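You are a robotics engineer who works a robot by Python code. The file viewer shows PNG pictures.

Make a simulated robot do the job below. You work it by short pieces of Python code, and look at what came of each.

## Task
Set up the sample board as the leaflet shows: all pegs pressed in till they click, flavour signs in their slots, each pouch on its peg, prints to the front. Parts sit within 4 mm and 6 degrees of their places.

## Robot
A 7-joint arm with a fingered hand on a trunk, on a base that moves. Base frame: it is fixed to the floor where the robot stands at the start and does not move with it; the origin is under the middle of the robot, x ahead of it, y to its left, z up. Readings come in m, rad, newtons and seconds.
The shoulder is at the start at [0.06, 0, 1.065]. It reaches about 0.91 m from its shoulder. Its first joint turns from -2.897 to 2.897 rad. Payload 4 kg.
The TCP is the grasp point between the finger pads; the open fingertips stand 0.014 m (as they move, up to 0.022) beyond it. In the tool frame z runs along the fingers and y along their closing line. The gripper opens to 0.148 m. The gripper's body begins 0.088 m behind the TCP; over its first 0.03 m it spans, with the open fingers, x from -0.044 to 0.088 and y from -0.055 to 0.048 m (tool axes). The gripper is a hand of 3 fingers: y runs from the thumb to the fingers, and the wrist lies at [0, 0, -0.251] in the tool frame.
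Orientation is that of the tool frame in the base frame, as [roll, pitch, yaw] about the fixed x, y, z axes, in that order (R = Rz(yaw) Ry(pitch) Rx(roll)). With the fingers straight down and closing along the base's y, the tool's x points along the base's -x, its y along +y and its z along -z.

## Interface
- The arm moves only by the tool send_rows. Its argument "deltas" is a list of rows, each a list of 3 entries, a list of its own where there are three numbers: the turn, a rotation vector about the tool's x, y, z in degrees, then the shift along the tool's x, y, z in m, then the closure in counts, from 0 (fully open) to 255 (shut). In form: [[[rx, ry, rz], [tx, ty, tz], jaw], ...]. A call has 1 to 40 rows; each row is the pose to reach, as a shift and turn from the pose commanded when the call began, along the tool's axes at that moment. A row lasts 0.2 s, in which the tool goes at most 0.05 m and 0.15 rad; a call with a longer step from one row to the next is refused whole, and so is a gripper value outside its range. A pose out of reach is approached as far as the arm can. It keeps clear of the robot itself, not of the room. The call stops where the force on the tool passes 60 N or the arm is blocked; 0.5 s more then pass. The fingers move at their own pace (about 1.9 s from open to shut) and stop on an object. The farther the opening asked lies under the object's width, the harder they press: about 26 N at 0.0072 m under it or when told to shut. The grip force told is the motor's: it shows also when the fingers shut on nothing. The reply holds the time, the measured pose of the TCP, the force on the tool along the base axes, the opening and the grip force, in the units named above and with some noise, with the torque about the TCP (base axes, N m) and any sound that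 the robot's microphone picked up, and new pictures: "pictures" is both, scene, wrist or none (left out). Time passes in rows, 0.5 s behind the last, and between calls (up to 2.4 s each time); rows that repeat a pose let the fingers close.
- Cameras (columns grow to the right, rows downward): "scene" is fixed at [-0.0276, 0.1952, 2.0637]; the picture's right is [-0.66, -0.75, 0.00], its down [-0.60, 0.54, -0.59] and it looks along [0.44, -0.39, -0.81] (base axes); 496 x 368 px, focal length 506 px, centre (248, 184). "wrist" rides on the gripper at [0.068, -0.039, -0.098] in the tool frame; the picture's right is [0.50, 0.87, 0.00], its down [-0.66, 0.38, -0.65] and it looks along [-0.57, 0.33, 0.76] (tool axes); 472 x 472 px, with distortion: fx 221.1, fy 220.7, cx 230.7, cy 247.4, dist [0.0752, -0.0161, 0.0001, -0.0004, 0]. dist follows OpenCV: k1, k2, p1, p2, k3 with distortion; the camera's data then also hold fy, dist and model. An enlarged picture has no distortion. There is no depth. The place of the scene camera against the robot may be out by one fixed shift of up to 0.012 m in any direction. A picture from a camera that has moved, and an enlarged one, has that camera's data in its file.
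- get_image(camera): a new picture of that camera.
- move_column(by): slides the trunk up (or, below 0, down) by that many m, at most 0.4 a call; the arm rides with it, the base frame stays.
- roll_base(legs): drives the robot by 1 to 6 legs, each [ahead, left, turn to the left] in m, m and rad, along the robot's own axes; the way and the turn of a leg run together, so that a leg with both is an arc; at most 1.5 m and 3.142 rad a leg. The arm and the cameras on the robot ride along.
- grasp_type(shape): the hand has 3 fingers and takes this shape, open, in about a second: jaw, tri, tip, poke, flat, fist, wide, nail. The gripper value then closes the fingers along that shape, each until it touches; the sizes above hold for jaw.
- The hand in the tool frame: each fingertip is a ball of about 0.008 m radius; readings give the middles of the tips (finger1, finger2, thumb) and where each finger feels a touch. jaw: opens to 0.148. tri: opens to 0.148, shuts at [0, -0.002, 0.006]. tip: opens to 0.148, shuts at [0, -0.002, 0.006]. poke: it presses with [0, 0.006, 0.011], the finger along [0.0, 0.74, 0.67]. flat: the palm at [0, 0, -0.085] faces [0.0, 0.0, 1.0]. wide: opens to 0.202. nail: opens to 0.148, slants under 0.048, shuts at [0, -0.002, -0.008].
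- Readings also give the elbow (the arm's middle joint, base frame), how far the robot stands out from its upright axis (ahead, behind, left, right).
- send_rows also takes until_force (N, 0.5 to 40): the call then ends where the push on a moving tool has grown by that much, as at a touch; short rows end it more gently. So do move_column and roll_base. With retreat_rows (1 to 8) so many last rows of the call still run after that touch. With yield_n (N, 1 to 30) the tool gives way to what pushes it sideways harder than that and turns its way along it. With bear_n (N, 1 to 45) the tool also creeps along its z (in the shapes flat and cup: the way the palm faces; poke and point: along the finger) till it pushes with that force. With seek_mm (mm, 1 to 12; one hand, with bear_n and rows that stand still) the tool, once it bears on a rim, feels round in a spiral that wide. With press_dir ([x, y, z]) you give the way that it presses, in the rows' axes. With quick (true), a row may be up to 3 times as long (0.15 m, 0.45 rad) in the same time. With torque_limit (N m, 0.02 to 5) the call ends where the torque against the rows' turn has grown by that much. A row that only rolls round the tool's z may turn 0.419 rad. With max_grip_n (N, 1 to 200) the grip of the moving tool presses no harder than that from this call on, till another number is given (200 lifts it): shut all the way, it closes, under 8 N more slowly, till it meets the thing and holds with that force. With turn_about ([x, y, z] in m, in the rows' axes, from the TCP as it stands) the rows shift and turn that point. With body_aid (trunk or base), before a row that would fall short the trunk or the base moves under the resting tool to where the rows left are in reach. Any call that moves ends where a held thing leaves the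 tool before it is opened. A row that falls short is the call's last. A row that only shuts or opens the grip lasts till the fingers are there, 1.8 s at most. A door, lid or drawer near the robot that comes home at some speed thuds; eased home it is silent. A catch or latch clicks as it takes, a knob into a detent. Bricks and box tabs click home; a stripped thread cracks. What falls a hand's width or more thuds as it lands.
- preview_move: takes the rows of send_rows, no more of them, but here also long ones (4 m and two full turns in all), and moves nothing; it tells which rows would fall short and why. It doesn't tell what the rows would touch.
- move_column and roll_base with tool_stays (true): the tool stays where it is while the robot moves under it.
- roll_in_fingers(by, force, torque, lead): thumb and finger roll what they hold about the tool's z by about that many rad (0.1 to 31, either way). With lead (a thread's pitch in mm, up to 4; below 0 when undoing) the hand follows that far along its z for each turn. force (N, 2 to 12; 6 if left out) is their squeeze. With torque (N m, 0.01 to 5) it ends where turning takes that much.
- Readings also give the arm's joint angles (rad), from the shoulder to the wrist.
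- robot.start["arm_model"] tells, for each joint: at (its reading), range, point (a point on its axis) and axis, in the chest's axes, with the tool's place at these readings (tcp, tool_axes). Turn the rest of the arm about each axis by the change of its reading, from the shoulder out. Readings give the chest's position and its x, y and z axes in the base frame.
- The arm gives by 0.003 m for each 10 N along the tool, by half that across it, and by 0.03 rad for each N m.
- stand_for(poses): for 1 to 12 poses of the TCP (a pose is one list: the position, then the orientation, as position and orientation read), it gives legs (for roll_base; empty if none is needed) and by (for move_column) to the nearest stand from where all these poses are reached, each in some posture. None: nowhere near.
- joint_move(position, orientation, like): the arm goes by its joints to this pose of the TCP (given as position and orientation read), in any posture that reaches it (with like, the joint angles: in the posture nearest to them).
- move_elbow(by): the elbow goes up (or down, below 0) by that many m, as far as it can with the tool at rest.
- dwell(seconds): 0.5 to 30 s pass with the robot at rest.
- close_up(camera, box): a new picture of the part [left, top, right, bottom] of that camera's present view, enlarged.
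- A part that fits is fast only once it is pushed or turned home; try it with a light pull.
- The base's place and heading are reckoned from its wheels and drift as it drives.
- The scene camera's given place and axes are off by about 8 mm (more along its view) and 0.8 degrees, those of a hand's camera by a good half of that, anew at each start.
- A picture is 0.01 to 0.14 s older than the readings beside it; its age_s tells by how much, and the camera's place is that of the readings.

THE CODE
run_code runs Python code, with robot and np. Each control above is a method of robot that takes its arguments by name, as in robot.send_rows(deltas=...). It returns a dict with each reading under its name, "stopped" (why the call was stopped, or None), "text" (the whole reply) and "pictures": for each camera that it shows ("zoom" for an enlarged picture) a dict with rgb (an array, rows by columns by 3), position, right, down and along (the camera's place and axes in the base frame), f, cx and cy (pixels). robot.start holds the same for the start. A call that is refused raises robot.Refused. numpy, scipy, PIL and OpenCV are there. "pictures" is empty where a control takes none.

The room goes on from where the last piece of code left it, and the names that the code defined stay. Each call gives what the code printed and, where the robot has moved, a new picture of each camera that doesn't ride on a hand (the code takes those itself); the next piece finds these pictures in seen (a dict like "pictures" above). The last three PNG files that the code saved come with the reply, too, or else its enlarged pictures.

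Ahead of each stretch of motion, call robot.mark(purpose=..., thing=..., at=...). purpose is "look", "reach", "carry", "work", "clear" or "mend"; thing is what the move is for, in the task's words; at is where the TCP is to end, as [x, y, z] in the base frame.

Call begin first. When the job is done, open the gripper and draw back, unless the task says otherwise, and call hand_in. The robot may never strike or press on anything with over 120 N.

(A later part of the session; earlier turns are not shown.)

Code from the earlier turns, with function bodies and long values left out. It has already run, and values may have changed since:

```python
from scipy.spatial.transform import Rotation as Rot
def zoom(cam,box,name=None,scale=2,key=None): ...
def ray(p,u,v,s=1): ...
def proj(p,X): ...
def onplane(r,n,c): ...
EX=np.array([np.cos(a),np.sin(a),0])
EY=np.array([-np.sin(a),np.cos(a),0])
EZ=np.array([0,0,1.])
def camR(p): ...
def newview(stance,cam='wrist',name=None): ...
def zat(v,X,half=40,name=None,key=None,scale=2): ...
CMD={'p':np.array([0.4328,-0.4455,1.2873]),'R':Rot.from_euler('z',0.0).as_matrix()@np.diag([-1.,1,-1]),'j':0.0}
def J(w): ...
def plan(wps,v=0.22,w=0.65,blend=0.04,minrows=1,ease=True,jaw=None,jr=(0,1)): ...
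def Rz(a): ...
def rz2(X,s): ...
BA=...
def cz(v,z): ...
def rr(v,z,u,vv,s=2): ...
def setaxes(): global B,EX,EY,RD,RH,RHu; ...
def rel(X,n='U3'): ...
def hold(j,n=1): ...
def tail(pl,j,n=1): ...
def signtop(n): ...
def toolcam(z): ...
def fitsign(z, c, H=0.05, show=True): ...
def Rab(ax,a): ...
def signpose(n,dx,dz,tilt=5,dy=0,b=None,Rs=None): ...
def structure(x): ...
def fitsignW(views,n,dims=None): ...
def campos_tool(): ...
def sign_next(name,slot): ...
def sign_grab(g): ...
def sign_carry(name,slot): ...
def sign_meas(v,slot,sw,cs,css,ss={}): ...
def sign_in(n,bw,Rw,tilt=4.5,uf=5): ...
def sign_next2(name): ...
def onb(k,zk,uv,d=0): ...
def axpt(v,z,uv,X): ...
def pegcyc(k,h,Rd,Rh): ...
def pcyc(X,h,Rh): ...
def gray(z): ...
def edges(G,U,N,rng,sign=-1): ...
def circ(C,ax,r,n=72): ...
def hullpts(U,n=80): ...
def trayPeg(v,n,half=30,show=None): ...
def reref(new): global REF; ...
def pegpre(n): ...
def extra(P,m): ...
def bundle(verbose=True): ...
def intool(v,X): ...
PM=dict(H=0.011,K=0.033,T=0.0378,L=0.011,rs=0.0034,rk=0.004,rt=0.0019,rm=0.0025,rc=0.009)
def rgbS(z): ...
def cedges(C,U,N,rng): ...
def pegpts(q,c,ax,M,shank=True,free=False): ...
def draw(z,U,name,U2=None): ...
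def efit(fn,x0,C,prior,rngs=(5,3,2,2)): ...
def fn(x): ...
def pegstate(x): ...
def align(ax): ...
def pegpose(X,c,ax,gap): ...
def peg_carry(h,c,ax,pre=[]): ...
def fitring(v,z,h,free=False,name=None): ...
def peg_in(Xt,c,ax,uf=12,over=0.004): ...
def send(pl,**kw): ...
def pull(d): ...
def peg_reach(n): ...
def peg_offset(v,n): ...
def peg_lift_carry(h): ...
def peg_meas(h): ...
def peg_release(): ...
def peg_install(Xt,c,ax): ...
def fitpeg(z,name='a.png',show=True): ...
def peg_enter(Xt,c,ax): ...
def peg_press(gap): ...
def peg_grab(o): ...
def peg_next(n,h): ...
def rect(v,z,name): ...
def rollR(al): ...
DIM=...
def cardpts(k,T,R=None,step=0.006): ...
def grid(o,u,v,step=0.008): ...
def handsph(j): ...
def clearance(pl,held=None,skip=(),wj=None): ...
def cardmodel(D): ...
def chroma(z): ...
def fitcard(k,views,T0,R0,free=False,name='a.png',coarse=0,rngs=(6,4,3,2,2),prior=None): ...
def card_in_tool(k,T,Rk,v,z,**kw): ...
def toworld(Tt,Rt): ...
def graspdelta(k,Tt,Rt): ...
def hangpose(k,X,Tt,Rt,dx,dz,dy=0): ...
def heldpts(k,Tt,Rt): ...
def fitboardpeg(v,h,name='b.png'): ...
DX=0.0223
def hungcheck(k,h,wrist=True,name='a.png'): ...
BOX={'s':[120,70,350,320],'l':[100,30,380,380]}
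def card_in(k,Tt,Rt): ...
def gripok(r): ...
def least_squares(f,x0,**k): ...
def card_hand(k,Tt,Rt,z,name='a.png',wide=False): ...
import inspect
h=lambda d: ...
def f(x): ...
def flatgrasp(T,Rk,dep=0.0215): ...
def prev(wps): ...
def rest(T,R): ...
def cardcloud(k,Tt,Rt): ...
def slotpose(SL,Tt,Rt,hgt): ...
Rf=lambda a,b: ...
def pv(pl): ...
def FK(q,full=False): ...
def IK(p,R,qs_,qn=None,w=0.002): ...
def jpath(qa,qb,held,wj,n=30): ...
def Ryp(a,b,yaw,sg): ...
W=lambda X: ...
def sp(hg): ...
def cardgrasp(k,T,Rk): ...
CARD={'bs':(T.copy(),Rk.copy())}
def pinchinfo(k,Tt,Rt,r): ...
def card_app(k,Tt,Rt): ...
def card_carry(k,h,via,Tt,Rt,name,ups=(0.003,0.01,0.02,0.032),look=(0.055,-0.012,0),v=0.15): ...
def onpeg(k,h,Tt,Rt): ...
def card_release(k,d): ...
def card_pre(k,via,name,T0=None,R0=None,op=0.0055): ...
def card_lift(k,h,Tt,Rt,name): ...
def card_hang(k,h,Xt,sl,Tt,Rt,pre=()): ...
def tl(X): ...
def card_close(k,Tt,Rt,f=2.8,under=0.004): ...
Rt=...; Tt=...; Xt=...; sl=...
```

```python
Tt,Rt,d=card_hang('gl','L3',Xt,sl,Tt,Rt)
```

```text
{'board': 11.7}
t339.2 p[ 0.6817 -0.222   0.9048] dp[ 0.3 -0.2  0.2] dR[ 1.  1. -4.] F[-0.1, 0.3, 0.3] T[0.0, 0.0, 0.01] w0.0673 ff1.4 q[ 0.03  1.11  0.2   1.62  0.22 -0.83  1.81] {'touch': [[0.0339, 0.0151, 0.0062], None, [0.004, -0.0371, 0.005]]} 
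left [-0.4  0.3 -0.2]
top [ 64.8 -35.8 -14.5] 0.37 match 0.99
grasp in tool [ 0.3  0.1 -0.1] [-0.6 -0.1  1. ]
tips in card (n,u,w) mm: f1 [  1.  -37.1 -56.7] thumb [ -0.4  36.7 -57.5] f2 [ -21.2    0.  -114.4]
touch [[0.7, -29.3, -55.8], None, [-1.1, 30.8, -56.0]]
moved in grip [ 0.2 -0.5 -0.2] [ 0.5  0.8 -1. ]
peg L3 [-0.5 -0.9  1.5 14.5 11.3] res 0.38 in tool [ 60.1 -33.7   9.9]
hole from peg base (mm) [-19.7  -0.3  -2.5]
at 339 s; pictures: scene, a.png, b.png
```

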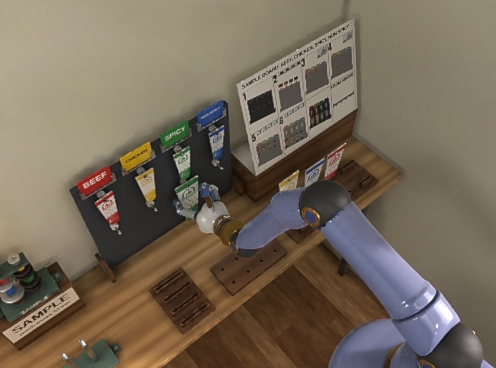

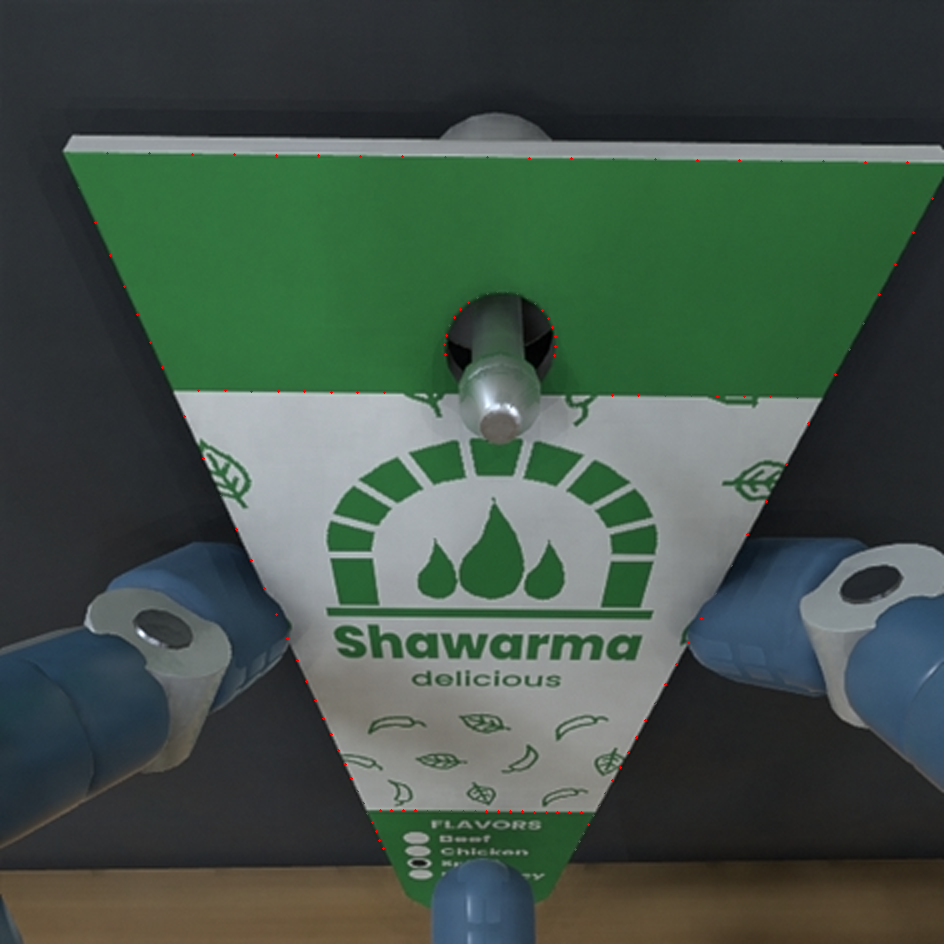

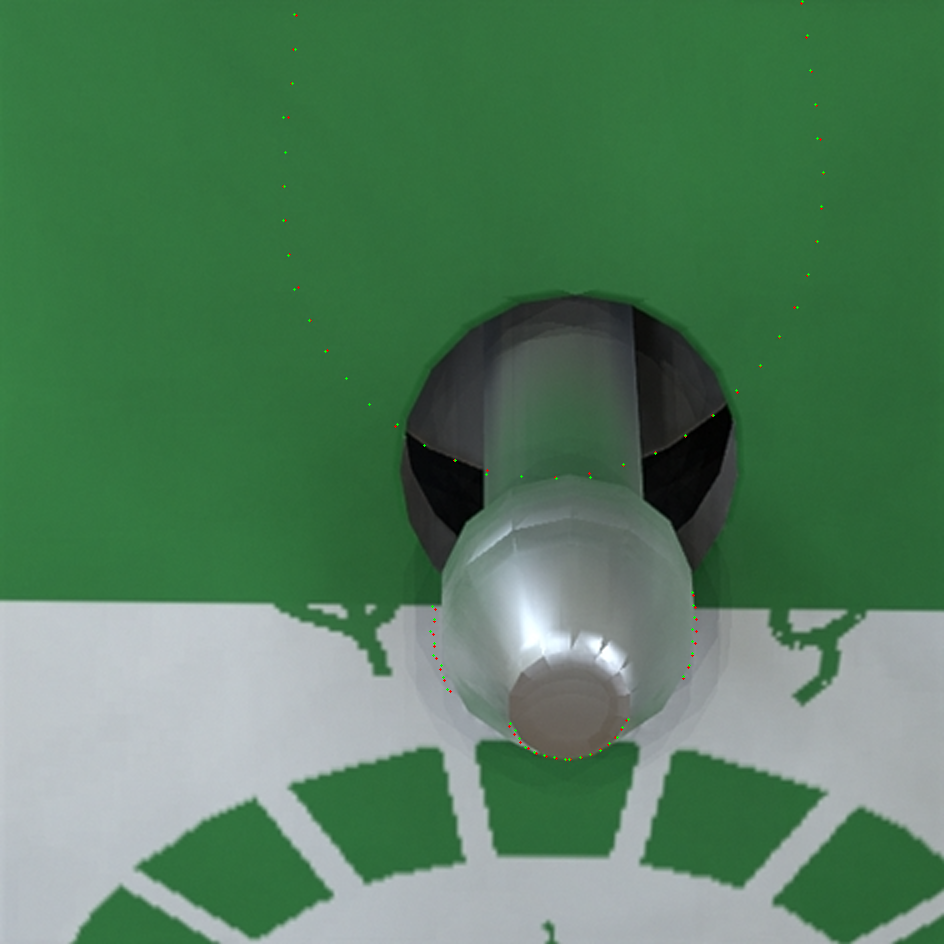

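```python
def onpeg(k,h,Tt,Rt,name='b.png'):
    D=DIM[k[1]]; v=newview(2); X0=BA['P'][h]; z=zat(v,X0-EX*0.014,58); q=cz(v,z); C=rgbS(z); t=toolcam(z); Rr=camR(q)@camR(t).T
    Tw=q['position']+Rr@(Tt-t['position']); Rw=Rr@Rt; hole=Tw+Rw@np.array([0.0016,0,-D['hd']])
    def hidden(U):
        o=[]
        for u in U:
            r_=ray(q,*u); a=(onplane(r_,Rw[:,0],Rw[:,0]@Tw)-Tw)@Rw; b=(onplane(r_,Rw[:,0],Rw[:,0]@Tw+0.0032)-Tw)@Rw
            inh=lambda c:np.hypot(c[1],c[2]+D['hd'])<D['rh']-0.0004
            o.append(b[2]<0.0005 and not(inh(a) and inh(b) and abs(a[1])>0.0036))
        return np.array(o)
    def full(x):
        c=X0+B@x[:3]; ax=-EX+EY*x[3]+EZ*x[4]; ax/=np.linalg.norm(ax)
        Q,N=hullpts(proj(q,np.r_[circ(c+ax*0.0001,ax,0.009),circ(c+ax*0.011,ax,0.009)]),160)
        U,N2,lab=pegpts(q,c,ax,dict(PM),False); m=(lab==4); return Q,N,U[m],N2[m]
    best=None
    for dz in (-0.001,0,0.001):
      for dy in (-0.001,0,0.001):
        x0=np.r_[0,dy,dz,0,0]; vis=~hidden(full(x0)[0])
        def fn(x):
            Q,N,U,N2=full(x); return np.r_[Q[vis],U],np.r_[N[vis],N2],None
        x,s,E,_=efit(fn,x0,C,lambda y:np.r_[y[0]/0.001,y[3:]/0.012],rngs=(6,4,2)); U,N,_=fn(x); sc=cedges(C,U,N,1.0)[1].clip(0,10).mean()-0.02*s.cost
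        if best is None or sc>best[0]: best=(sc,x,U,E)
    _,x,U,E=best; draw(z,U,name,E); d=(hole-X0)@B-x[:3]
    print('peg',np.round(x*1000,1),'hole from peg base',np.round(d*1000,1),'from BA',np.round((hole-X0)@B*1000,1)); return d
d=onpeg('gl','L3',Tt,Rt)
```

```text
peg [ 0.6 -0.9  0.9 12.9  6.2] hole from peg base [-20.8  -0.1  -1.8] from BA [-20.2  -1.1  -0.9]
at 339 s; pictures: b.png
```

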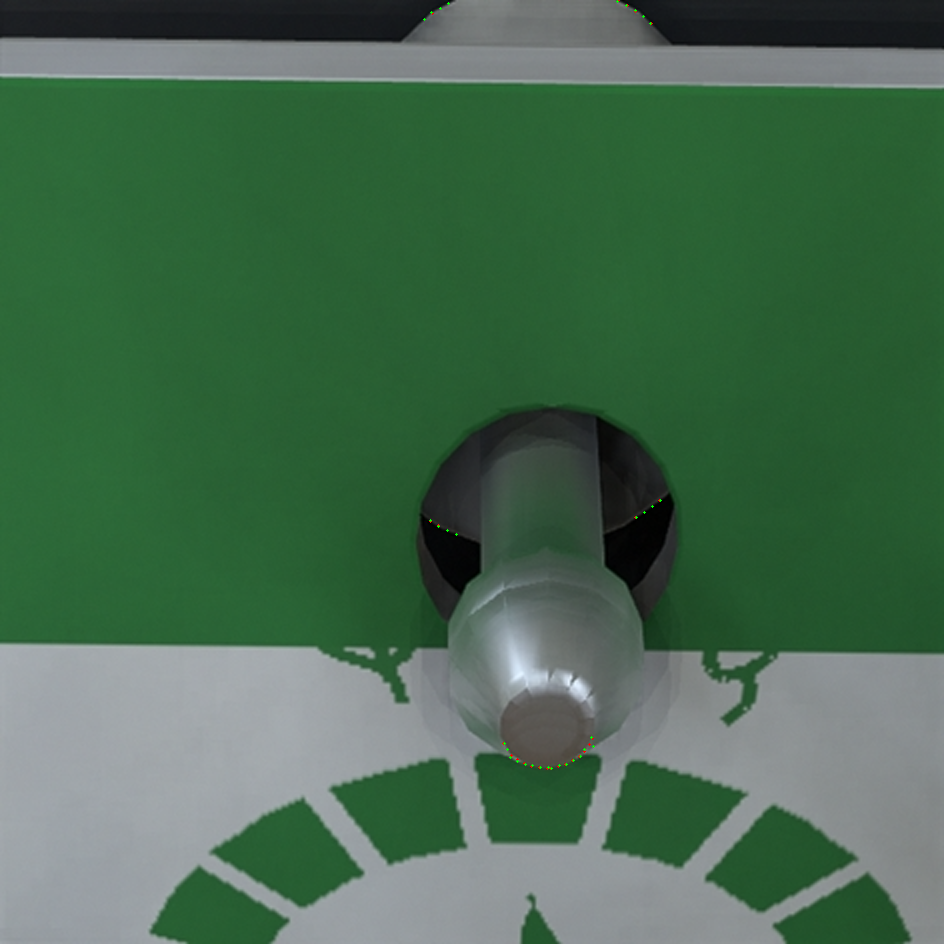

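```python
def card_release(k,d):
    p,R=CMD['p'].copy(),CMD['R'].copy(); rc=cardgrasp(k,np.zeros(3),np.eye(3))[2]; j=J(2*(rc+0.006)-0.016); j0=CMD['j']; ex=-DX-d[0]; ez=min(-0.0026-d[2],0.0003); pl=[]
    if abs(ex)>0.001 or ez<-0.0008:
        if ez>-0.0004: pl=[(p+EZ*0.0008+EX*ex*0.5,R,j0)]
        p=p+EX*ex+EZ*ez; pl+=[(p,R,j0),(p,R,j0)]; send(pl)
    robot.mark(purpose='clear',thing='pouch',at=list(map(float,p-EX*0.05)))
    return send([(p,R,j),(p,R,j)]+[(p-EX*a,R,j) for a in (0.006,0.02,0.037,0.05)])
r=card_release('gl',d); T,Rk=hungcheck('gl','L3')
```

```text
t340.1 p[ 0.6806 -0.2236  0.9035] dp[ 0.3 -1.6 -0.5] dR[ 1.  1. -4.] F[1.0, -0.4, 0.1] T[0.0, -0.06, 0.0] w0.0670 ff0.3 q[ 0.03  1.11  0.2   1.63  0.22 -0.83  1.81] {'touch': [[0.0339, 0.0159, 0.006], None, [0.0033, -0.0367, 0.0061]]} 
t342.6 p[ 0.6303 -0.2226  0.9029] dp[-0.  -2.5 -1.1] dR[ 2.  0. -3.] F[-0.3, -0.3, -0.3] T[0.02, -0.05, -0.02] w0.0830 ff0.1 q[ 0.03  1.05  0.2   1.83  0.2  -0.97  1.86] {} 
hung gl hole [-20.5  -0.6  -2.4] rot deg [ 0.3 -0.6 -0.8] 0.3
at 343 s; pictures: scene, a.png
```

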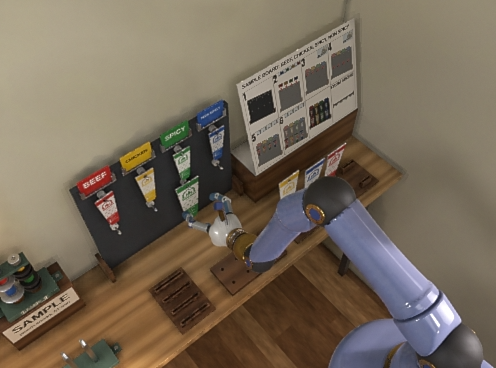

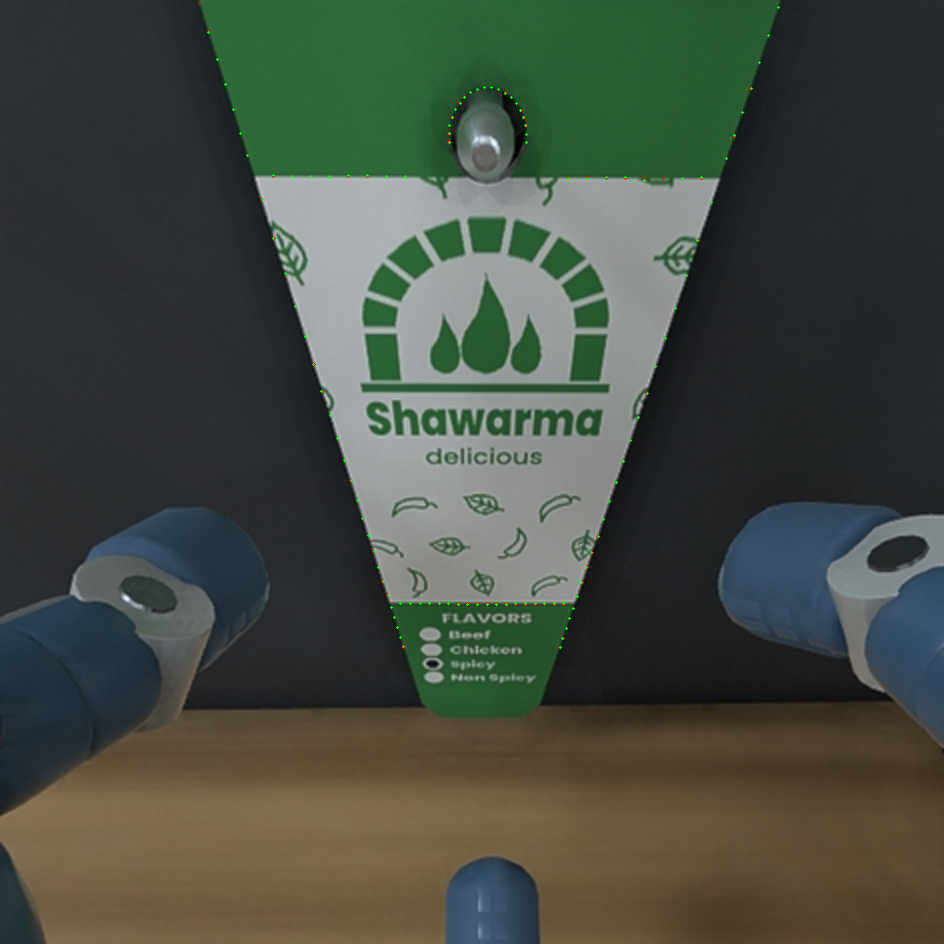

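```python
Tt,Rt=card_pre('rl',[(0.50,-0.27,0.925),(0.435,-0.43,0.925)],'large red pouch',*CARD['rl'],op=0.006)
Tw,Rw=toworld(Tt,Rt); gp,gR,rc=cardgrasp('rl',Tw,Rw); print(clearance(plan([(gp,gR)],v=0.025,ease=False)))
```

```text
15 {'holders': 5.1}
t346.1 p[ 0.4581 -0.62    0.8817] dp[-2.  -0.2  0.7] dR[2. 4. 1.] F[-0.5, -0.7, 1.0] T[-0.01, 0.0, 0.01] w0.0830 ff0.0 q[ 0.7   1.16 -0.29  1.8  -0.86 -1.32  2.44] {} 
res 0.32
grasp in tool [13.5 -8.6 43. ] [-0.4  0.7 -0.2]
{'holders': 2.0, 'rack bl': 0.8, 'rack rl': 2.2}
at 346 s; pictures: scene, a.png
```

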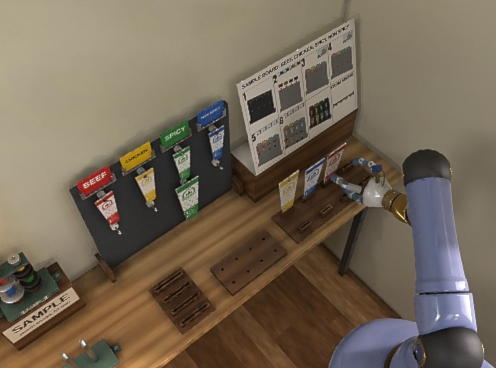

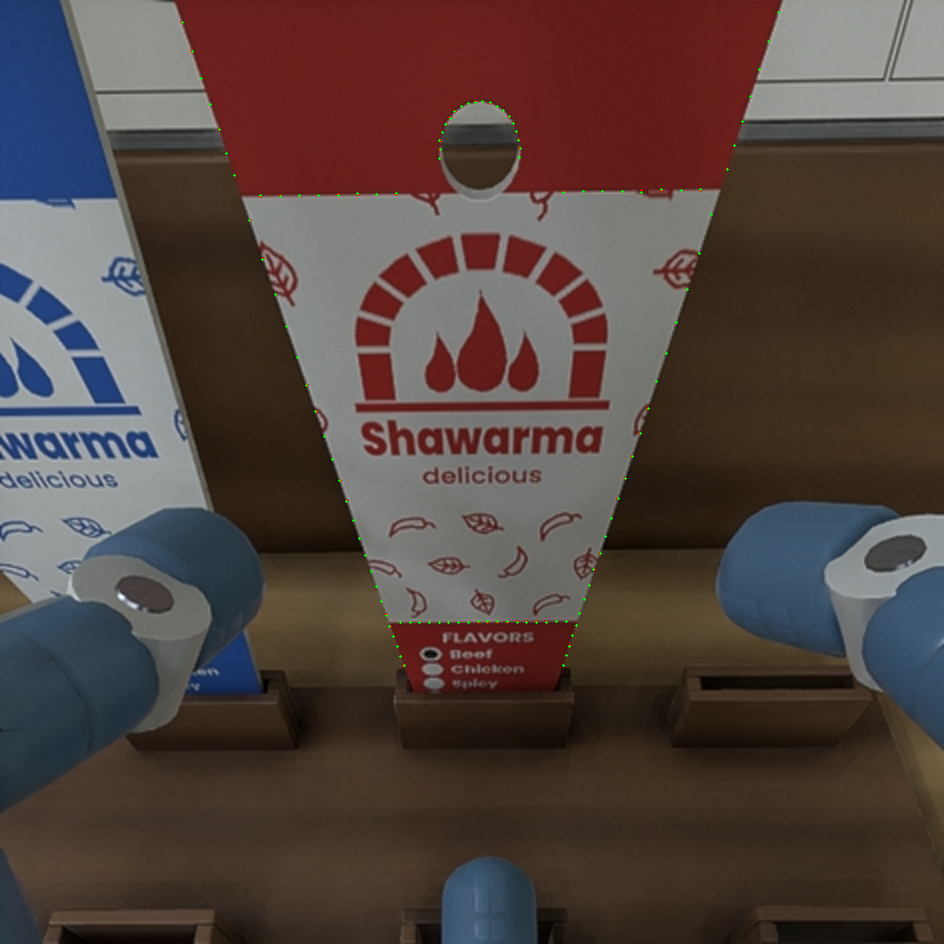

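```python
exec(inspect.getsource(card_app).replace("(gp-Rw[:,0]*0.028,gR)","(gp-Rw[:,0]*0.024+EZ*0.002,gR)"))
Tt,Rt=card_app('rl',Tt,Rt)
r,Tt,Rt=card_close('rl',Tt,Rt,under=0.0045)
```

```text
{'holders': 3.0, 'rack bl': 0.8, 'rack rl': 2.2}
t348.5 p[ 0.5026 -0.6211  0.884 ] dp[-3.4 -0.2  0.6] dR[4. 5. 3.] F[0.2, -0.1, 0.2] T[0.02, 0.02, -0.03] w0.0830 ff0.1 q[ 0.66  1.17 -0.24  1.7  -0.81 -1.22  2.48] {} 
top [ 63.3 -36.8 -14.4] 0.32 match 0.98
grasp in tool [-0.5  0.2  0.5] [ 0.1 -0.1 -0.1]
tips in card (n,u,w) mm: f1 [  0.5 -42.7 -52.8] thumb [  0.8  43.  -52.2] f2 [ -24.7   -0.3 -122.2]
t350.2 p[ 0.503  -0.6209  0.8836] dp[-2.4 -0.2  0.4] dR[4. 5. 1.] F[-0.1, -0.6, 0.4] T[-0.01, 0.0, -0.01] w0.0665 ff1.1 q[ 0.66  1.17 -0.24  1.7  -0.81 -1.22  2.48] {'mean force': [-0.07, -0.11, 1.19], 'touch': [[0.0339, 0.015, 0.0057], None, [0.0038, -0.0372, 0.0061]]} 
top [ 63.9 -36.3 -14.9] 0.34 match 0.98
grasp in tool [-0.1  0.4 -0. ] [-0.2  0.1  0.2]
tips in card (n,u,w) mm: f1 [  0.8 -37.  -56.1] thumb [  0.1  37.  -56.3] f2 [ -19.7    0.2 -111.8]
touch [[0.2, -29.5, -55.5], None, [0.3, 30.7, -55.7]]
at 350 s; pictures: scene, a.png
```

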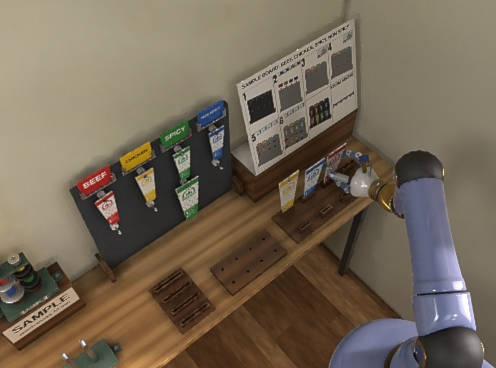

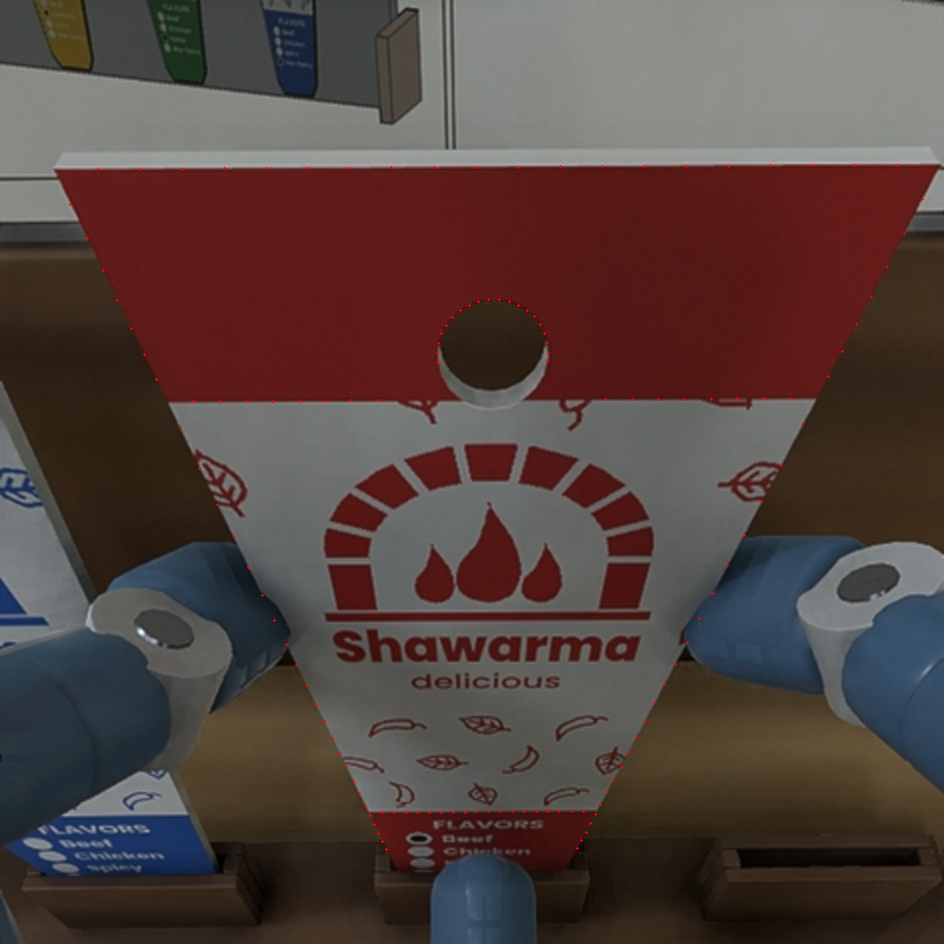

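```python
Tt,Rt,Xt,sl=card_carry('rl','L1',[(0.437,-0.615,0.94),(0.458,-0.36,0.94),(0.56,-0.07,0.935)],Tt,Rt,'large red pouch',ups=(0.002,0.008,0.018,0.031),look=(0.055,-0.013,0),v=0.17)
```

```text
29 {'table': 15.7, 'signrack': 13.4, 'pegs': 16.2, 'holders': 6.2, 'rack bl': 4.5}
t356.5 p[ 0.6588 -0.0045  0.8919] dp[ 1.4  0.5 -1.6] dR[-3.  2. -2.] F[0.3, 0.5, 0.3] T[0.0, 0.01, 0.01] w0.0667 ff0.6 q[-0.35  1.24  0.28  1.36  0.71 -0.91  1.5 ] {'touch': [[0.0351, 0.0158, 0.0062], None, [0.0045, -0.0365, 0.0062]]} 
top [ 64.4 -36.1 -14.2] 0.35 match 1.0
grasp in tool [0.3 0.6 0.7] [ 0.2 -0.1  0.1]
tips in card (n,u,w) mm: f1 [ -0.7 -36.2 -55.9] thumb [ -0.4  37.3 -56.5] f2 [ -21.9    0.4 -114.2]
touch [[-0.0, -30.5, -55.1], None, [-0.0, 30.1, -55.6]]
peg L1 [ 1.2 -1.2  0.8  0.9  2.4] res 0.81 in tool [ 80.3 -43.9  37.2]
at 357 s; pictures: scene, a.png, b.png
```

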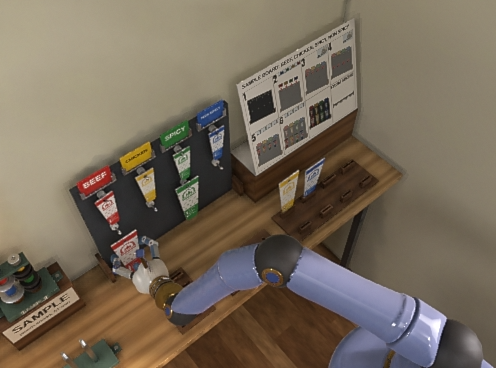

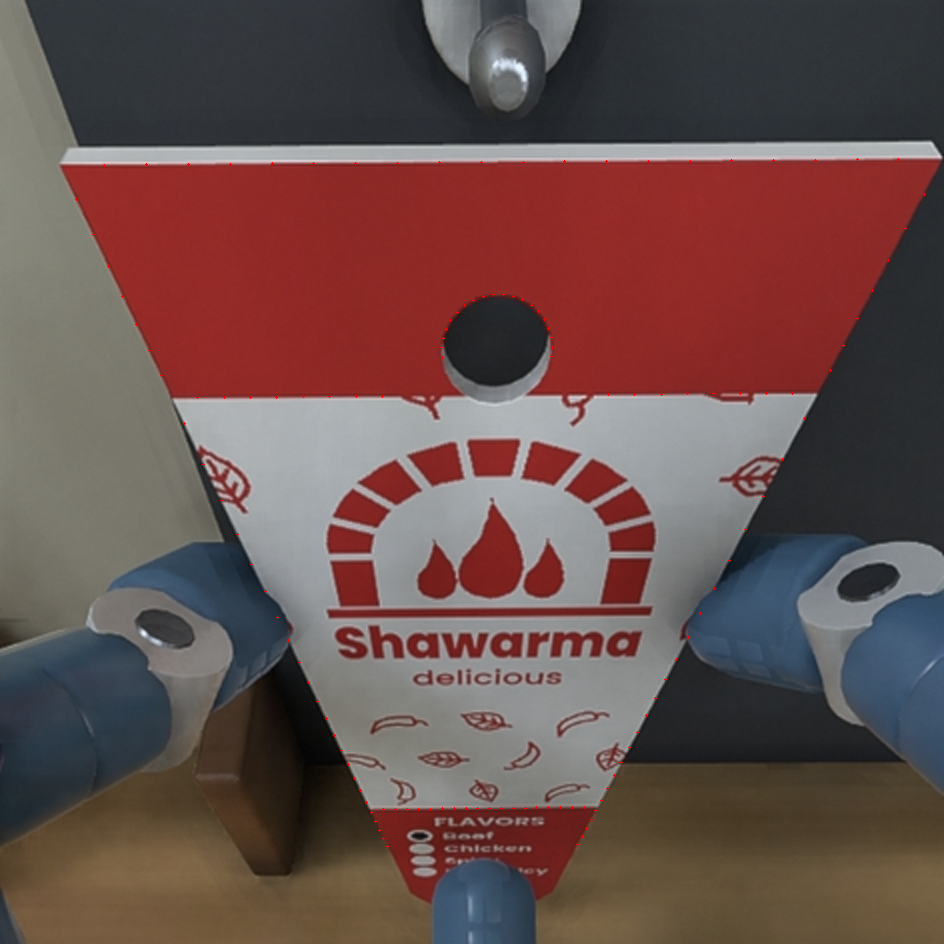

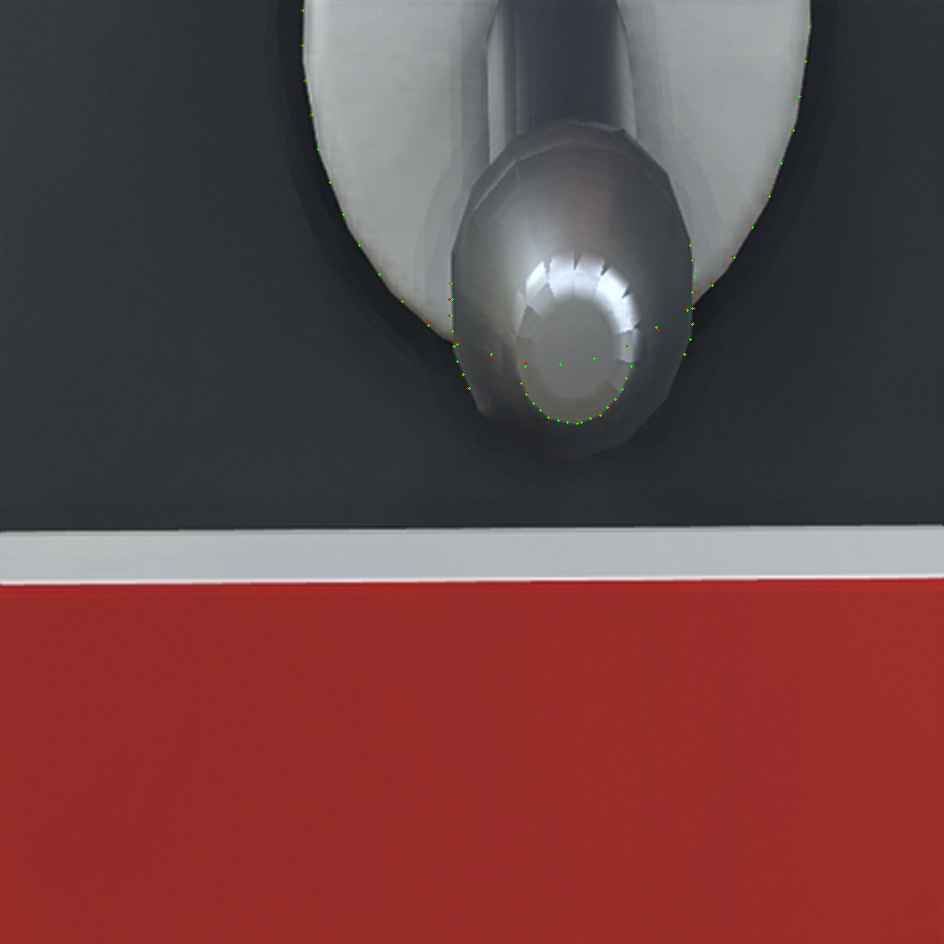

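```python
exec(inspect.getsource(card_hang).replace("DX-0.0004","DX+0.0004").replace("-0.0022","-0.0025"))
Tt,Rt,d=card_hang('rl','L1',Xt,sl,Tt,Rt)
```

```text
{'board': 13.1}
t358.7 p[ 0.6898 -0.0063  0.9049] dp[ 1.3  0.8 -0.4] dR[ 2.  3. -4.] F[0.4, -0.7, -0.8] T[0.02, -0.07, 0.01] w0.0667 ff1.0 q[-0.34  1.27  0.28  1.24  0.76 -0.83  1.41] {'touch': [[0.0338, 0.0159, 0.0066], None, [0.0041, -0.0368, 0.0056]]} 
left [-0.8 -0.2 -0.1]
top [ 64.4 -36.2 -14.3] 0.34 match 1.0
grasp in tool [0.3 0.6 0.6] [ 0.1 -0.   0.1]
tips in card (n,u,w) mm: f1 [ -0.6 -36.2 -55.9] thumb [ -0.4  37.3 -56.5] f2 [ -21.9    0.4 -114.3]
touch [[-0.0, -30.0, -56.4], None, [-0.6, 30.5, -55.6]]
moved in grip [-0.   0.1  0.1] [-0. -0. -0.]
peg [-0.1  0.  -1.9  1.7  1.5] hole from peg base [-20.6  -1.    1.4] from BA [-20.6  -1.   -0.5]
at 359 s; pictures: scene, a.png, b.png
```

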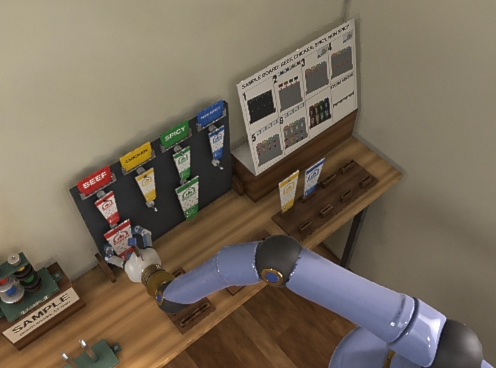

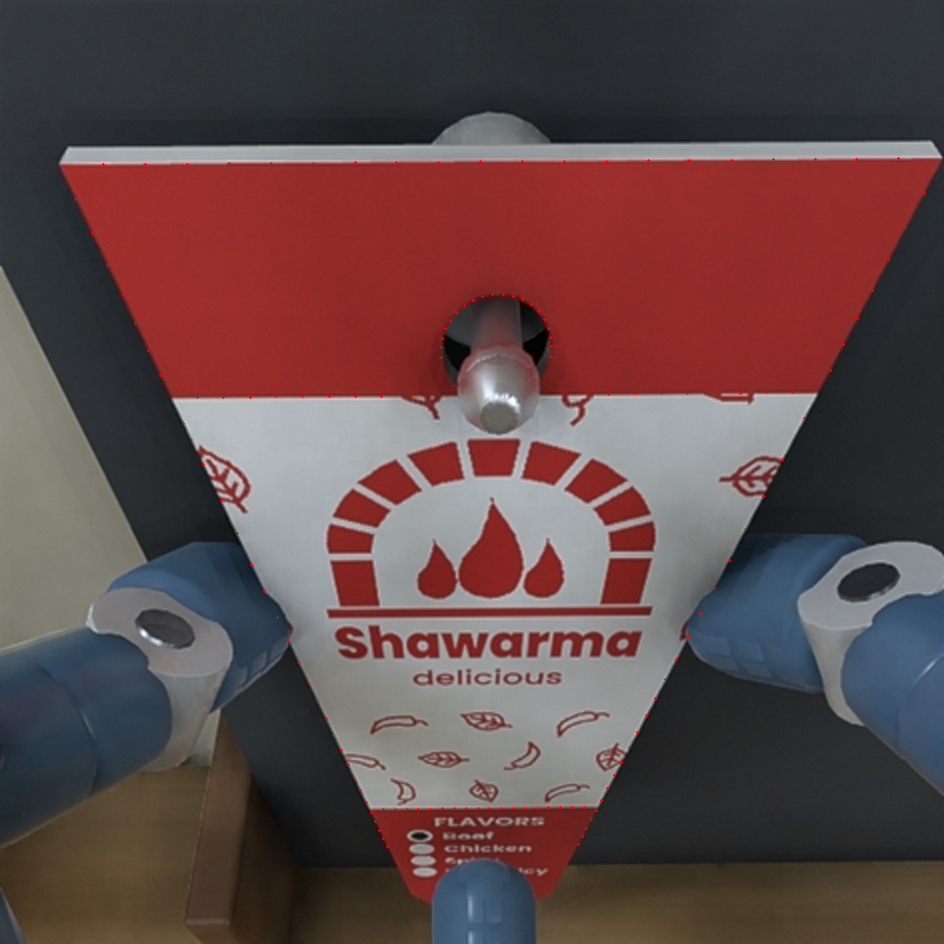

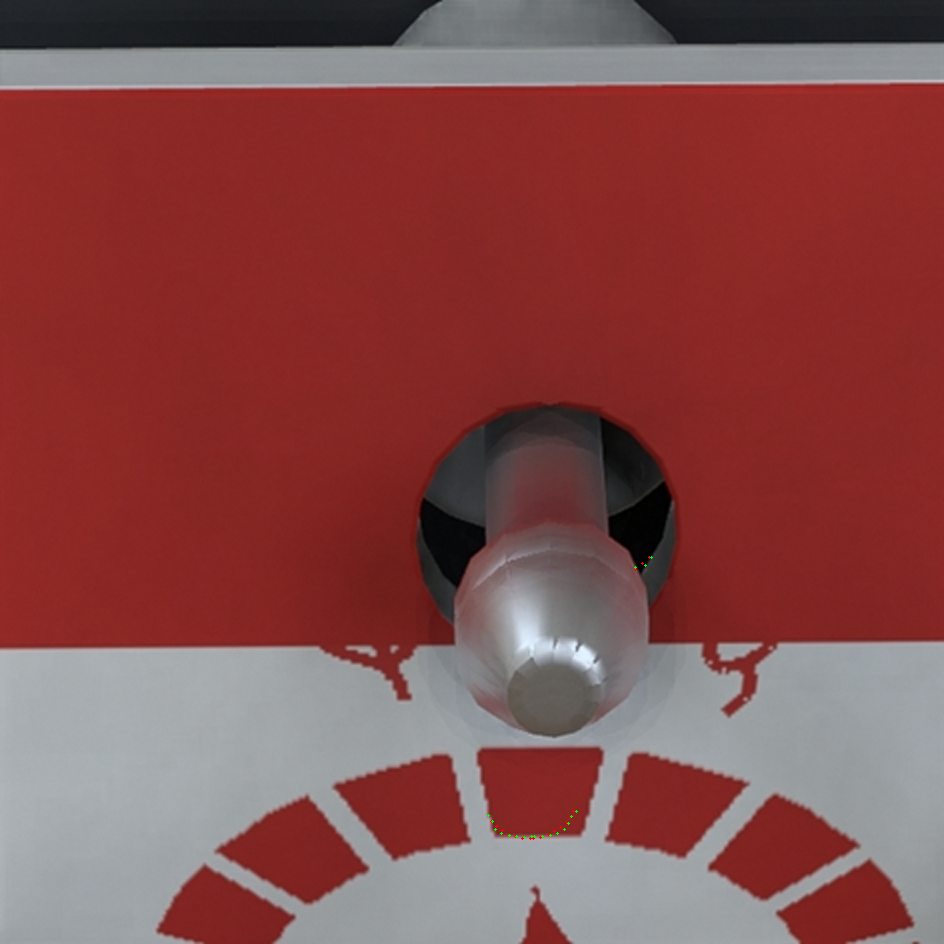

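```python
s_=inspect.getsource(onpeg).replace("x0=np.r_[0,dy,dz,0,0]","x0=np.r_[(hole-X0)@B+np.array([DX,dy*0.5,0.0024+dz*0.7]),0,0]").replace("zat(v,X0-EX*0.014,58)","zat(v,X0-EX*0.010+EZ*0.002,62)").replace("y[0]/0.001,","(y[0]-0.0006)/0.0015,")
exec(s_); d=onpeg('rl','L1',Tt,Rt)
```

```text
peg [ 1.1 -0.9  1.3  3.9 11.2] hole from peg base [-21.7  -0.1  -1.8] from BA [-20.6  -1.   -0.5]
at 359 s; pictures: b.png
```

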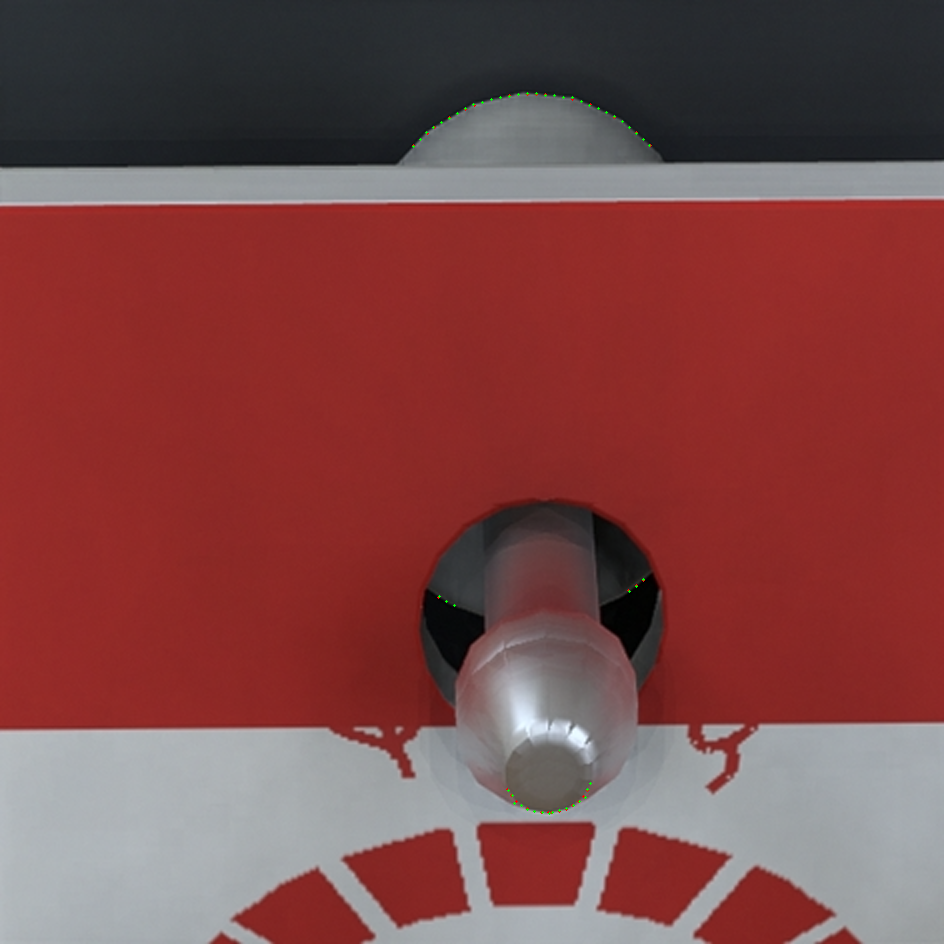

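```python
d[2]=-0.0026
r=card_release('rl',d); T,Rk=hungcheck('rl','L1')
```

```text
t361.2 p[ 0.6391 -0.0052  0.9041] dp[-0.2 -0.2 -1.3] dR[-0.  1. -2.] F[0.0, -0.2, -0.8] T[-0.01, 0.01, -0.01] w0.0833 ff0.1 q[-0.36  1.18  0.3   1.47  0.72 -0.96  1.52] {} 
hung rl hole [-21.6  -1.2  -1.7] rot deg [ 0.4 -0.2 -0.5] 0.31
at 361 s; pictures: scene, a.png
```

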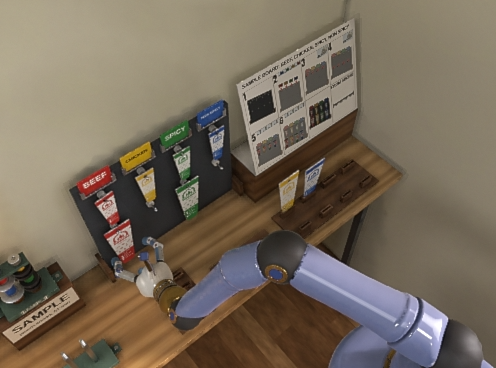

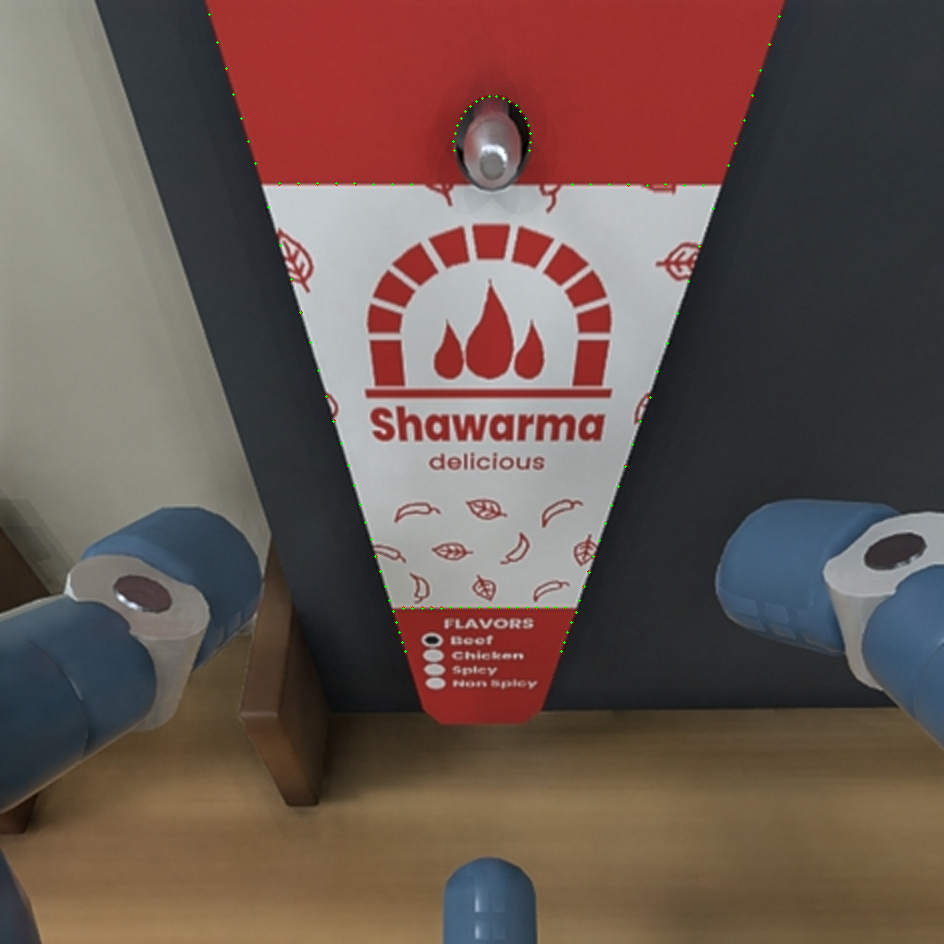

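```python
Tt,Rt=card_pre('bl',[(0.54,-0.09,0.925),(0.448,-0.36,0.925)],'large blue pouch',*CARD['bl'],op=0.006)
Tw,Rw=toworld(Tt,Rt); gp,gR,rc=cardgrasp('bl',Tw,Rw); print(clearance(plan([(gp,gR)],v=0.025,ease=False)))
```

```text
18 {'holders': 3.8}
Traceback (most recent call last):
  File "code169", line 2, in <module>
    Tt,Rt=card_pre('bl',[(0.54,-0.09,0.925),(0.448,-0.36,0.925)],'large blue pouch',*CARD['bl'],op=0.006)
          ~~~~~~~~^^^^^^^^^^^^^^^^^^^^^^^^^^^^^^^^^^^^^^^^^^^^^^^^^^^^^^^^^^^^^^^^^^^^^^^^^^^^^^^^^^^^^^^
  File "code145", line 6, in card_pre
    assert check(pl) and min(cl.values(),default=99)>5
           ^^^^^^^^^^^^^^^^^^^^^^^^^^^^^^^^^^^^^^^^^^^
AssertionError
at 361 s; pictures: scene
```

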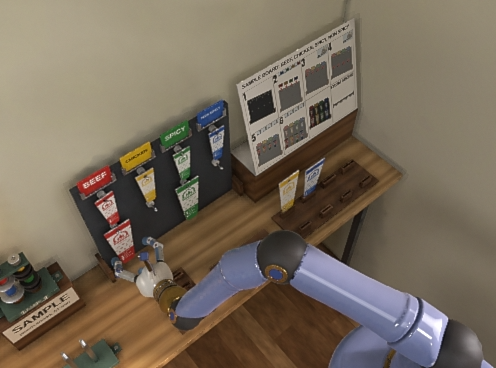

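```python
CARD['bl'][0][2]=0.958
exec(inspect.getsource(card_pre).replace("(gp-n*0.045,gR)","(gp-n*0.045+EZ*0.003,gR)"))
Tt,Rt=card_pre('bl',[(0.54,-0.09,0.925),(0.448,-0.36,0.925)],'large blue pouch',*CARD['bl'],op=0.006)
Tw,Rw=toworld(Tt,Rt); gp,gR,rc=cardgrasp('bl',Tw,Rw); print(clearance(plan([(gp,gR)],v=0.025,ease=False)))
```

```text
18 {'holders': 8.1}
t365.2 p[ 0.4626 -0.5343  0.885 ] dp[-1.4 -0.5  0.9] dR[ 1.  4. -1.] F[0.3, -0.1, -0.1] T[0.02, -0.01, -0.02] w0.0831 ff0.1 q[ 0.48  1.12 -0.33  2.04 -0.64 -1.42  2.35] {} 
res 0.41
grasp in tool [ 9.9 -7.5 42.8] [ 0.   0.2 -0. ]
{'holders': 3.8, 'rack yl': 5.8, 'rack bl': 1.0}
at 365 s; pictures: scene, a.png
```

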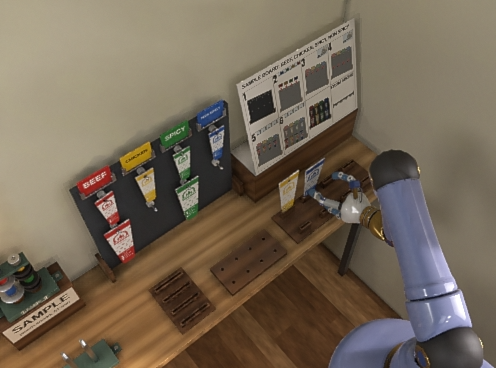

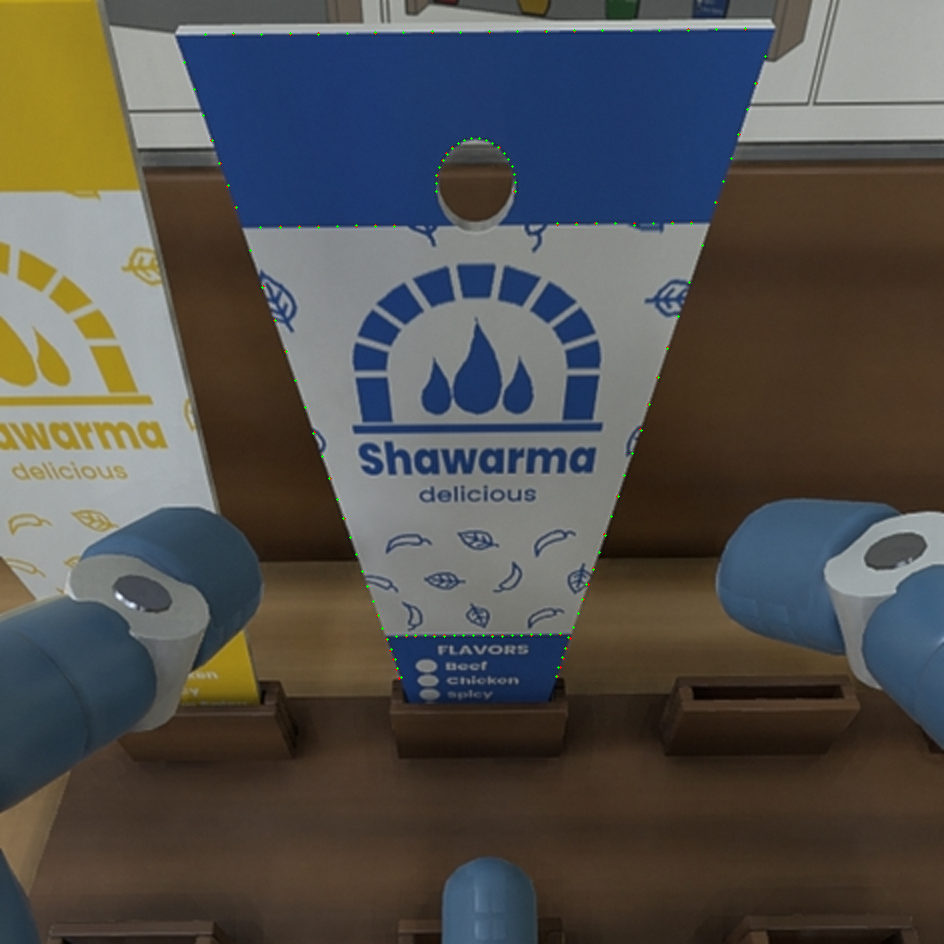

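```python
Tt,Rt=card_app('bl',Tt,Rt)
r,Tt,Rt=card_close('bl',Tt,Rt,under=0.0045)
# room for the hand at L4, beside the leaflet's box
pU,RU=hangpose('bl',BA['P']['L4'],Tt,Rt,DX,-0.003); sv=dict(CMD); CMD['p'],CMD['R']=pU-EX*0.1,RU
print(clearance(plan([(pU,RU)],v=0.05,ease=False),heldpts('bl',Tt,Rt),wj=J(0.083))); CMD.update(sv)
```

```text
{'holders': 3.9, 'rack yl': 5.8, 'rack bl': 1.0}
t367.4 p[ 0.508  -0.5347  0.8828] dp[-0.3 -0.6 -0.4] dR[-2.  2. -1.] F[-0.2, 0.6, 0.4] T[-0.01, -0.04, 0.02] w0.0831 ff0.1 q[ 0.44  1.13 -0.3   1.92 -0.59 -1.32  2.39] {} 
top [ 65.  -36.5 -15.4] 0.44 match 0.99
grasp in tool [ 0.9  0.2 -0.9] [-0.1 -0.2  0.2]
tips in card (n,u,w) mm: f1 [  1.1 -42.5 -54. ] thumb [  1.8  43.9 -54. ] f2 [ -23.5   -0.  -124.4]
t368.5 p[ 0.5069 -0.5341  0.8854] dp[-0.9  0.4  1.4] dR[-4.  1.  1.] F[0.2, -0.6, 0.0] T[0.02, -0.01, 0.01] w0.0679 ff2.8 q[ 0.44  1.13 -0.3   1.92 -0.6  -1.32  2.39] {'mean force': [-0.12, -0.29, 0.13], 'touch': [[0.0342, 0.0158, 0.0058], None, [0.0047, -0.0363, 0.0065]]} 
top [ 64.1 -35.6 -14.1] 0.4 match 1.0
grasp in tool [-0.3  0.5  0.8] [ 0.1 -0.1  0.7]
tips in card (n,u,w) mm: f1 [ -0.7 -37.6 -56.3] thumb [ -1.6  36.7 -56.6] f2 [ -23.2   -0.5 -113.5]
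touch [[-0.5, -30.2, -54.9], None, [0.2, 29.6, -55.4]]
{'board': 10.8, 'leaflet': 17.5, 'pegs': 0.2, 'rack yl': 23.9, 'hung bs': 15.5, 'hung gl': 20.8}
at 368 s; pictures: scene, a.png
```

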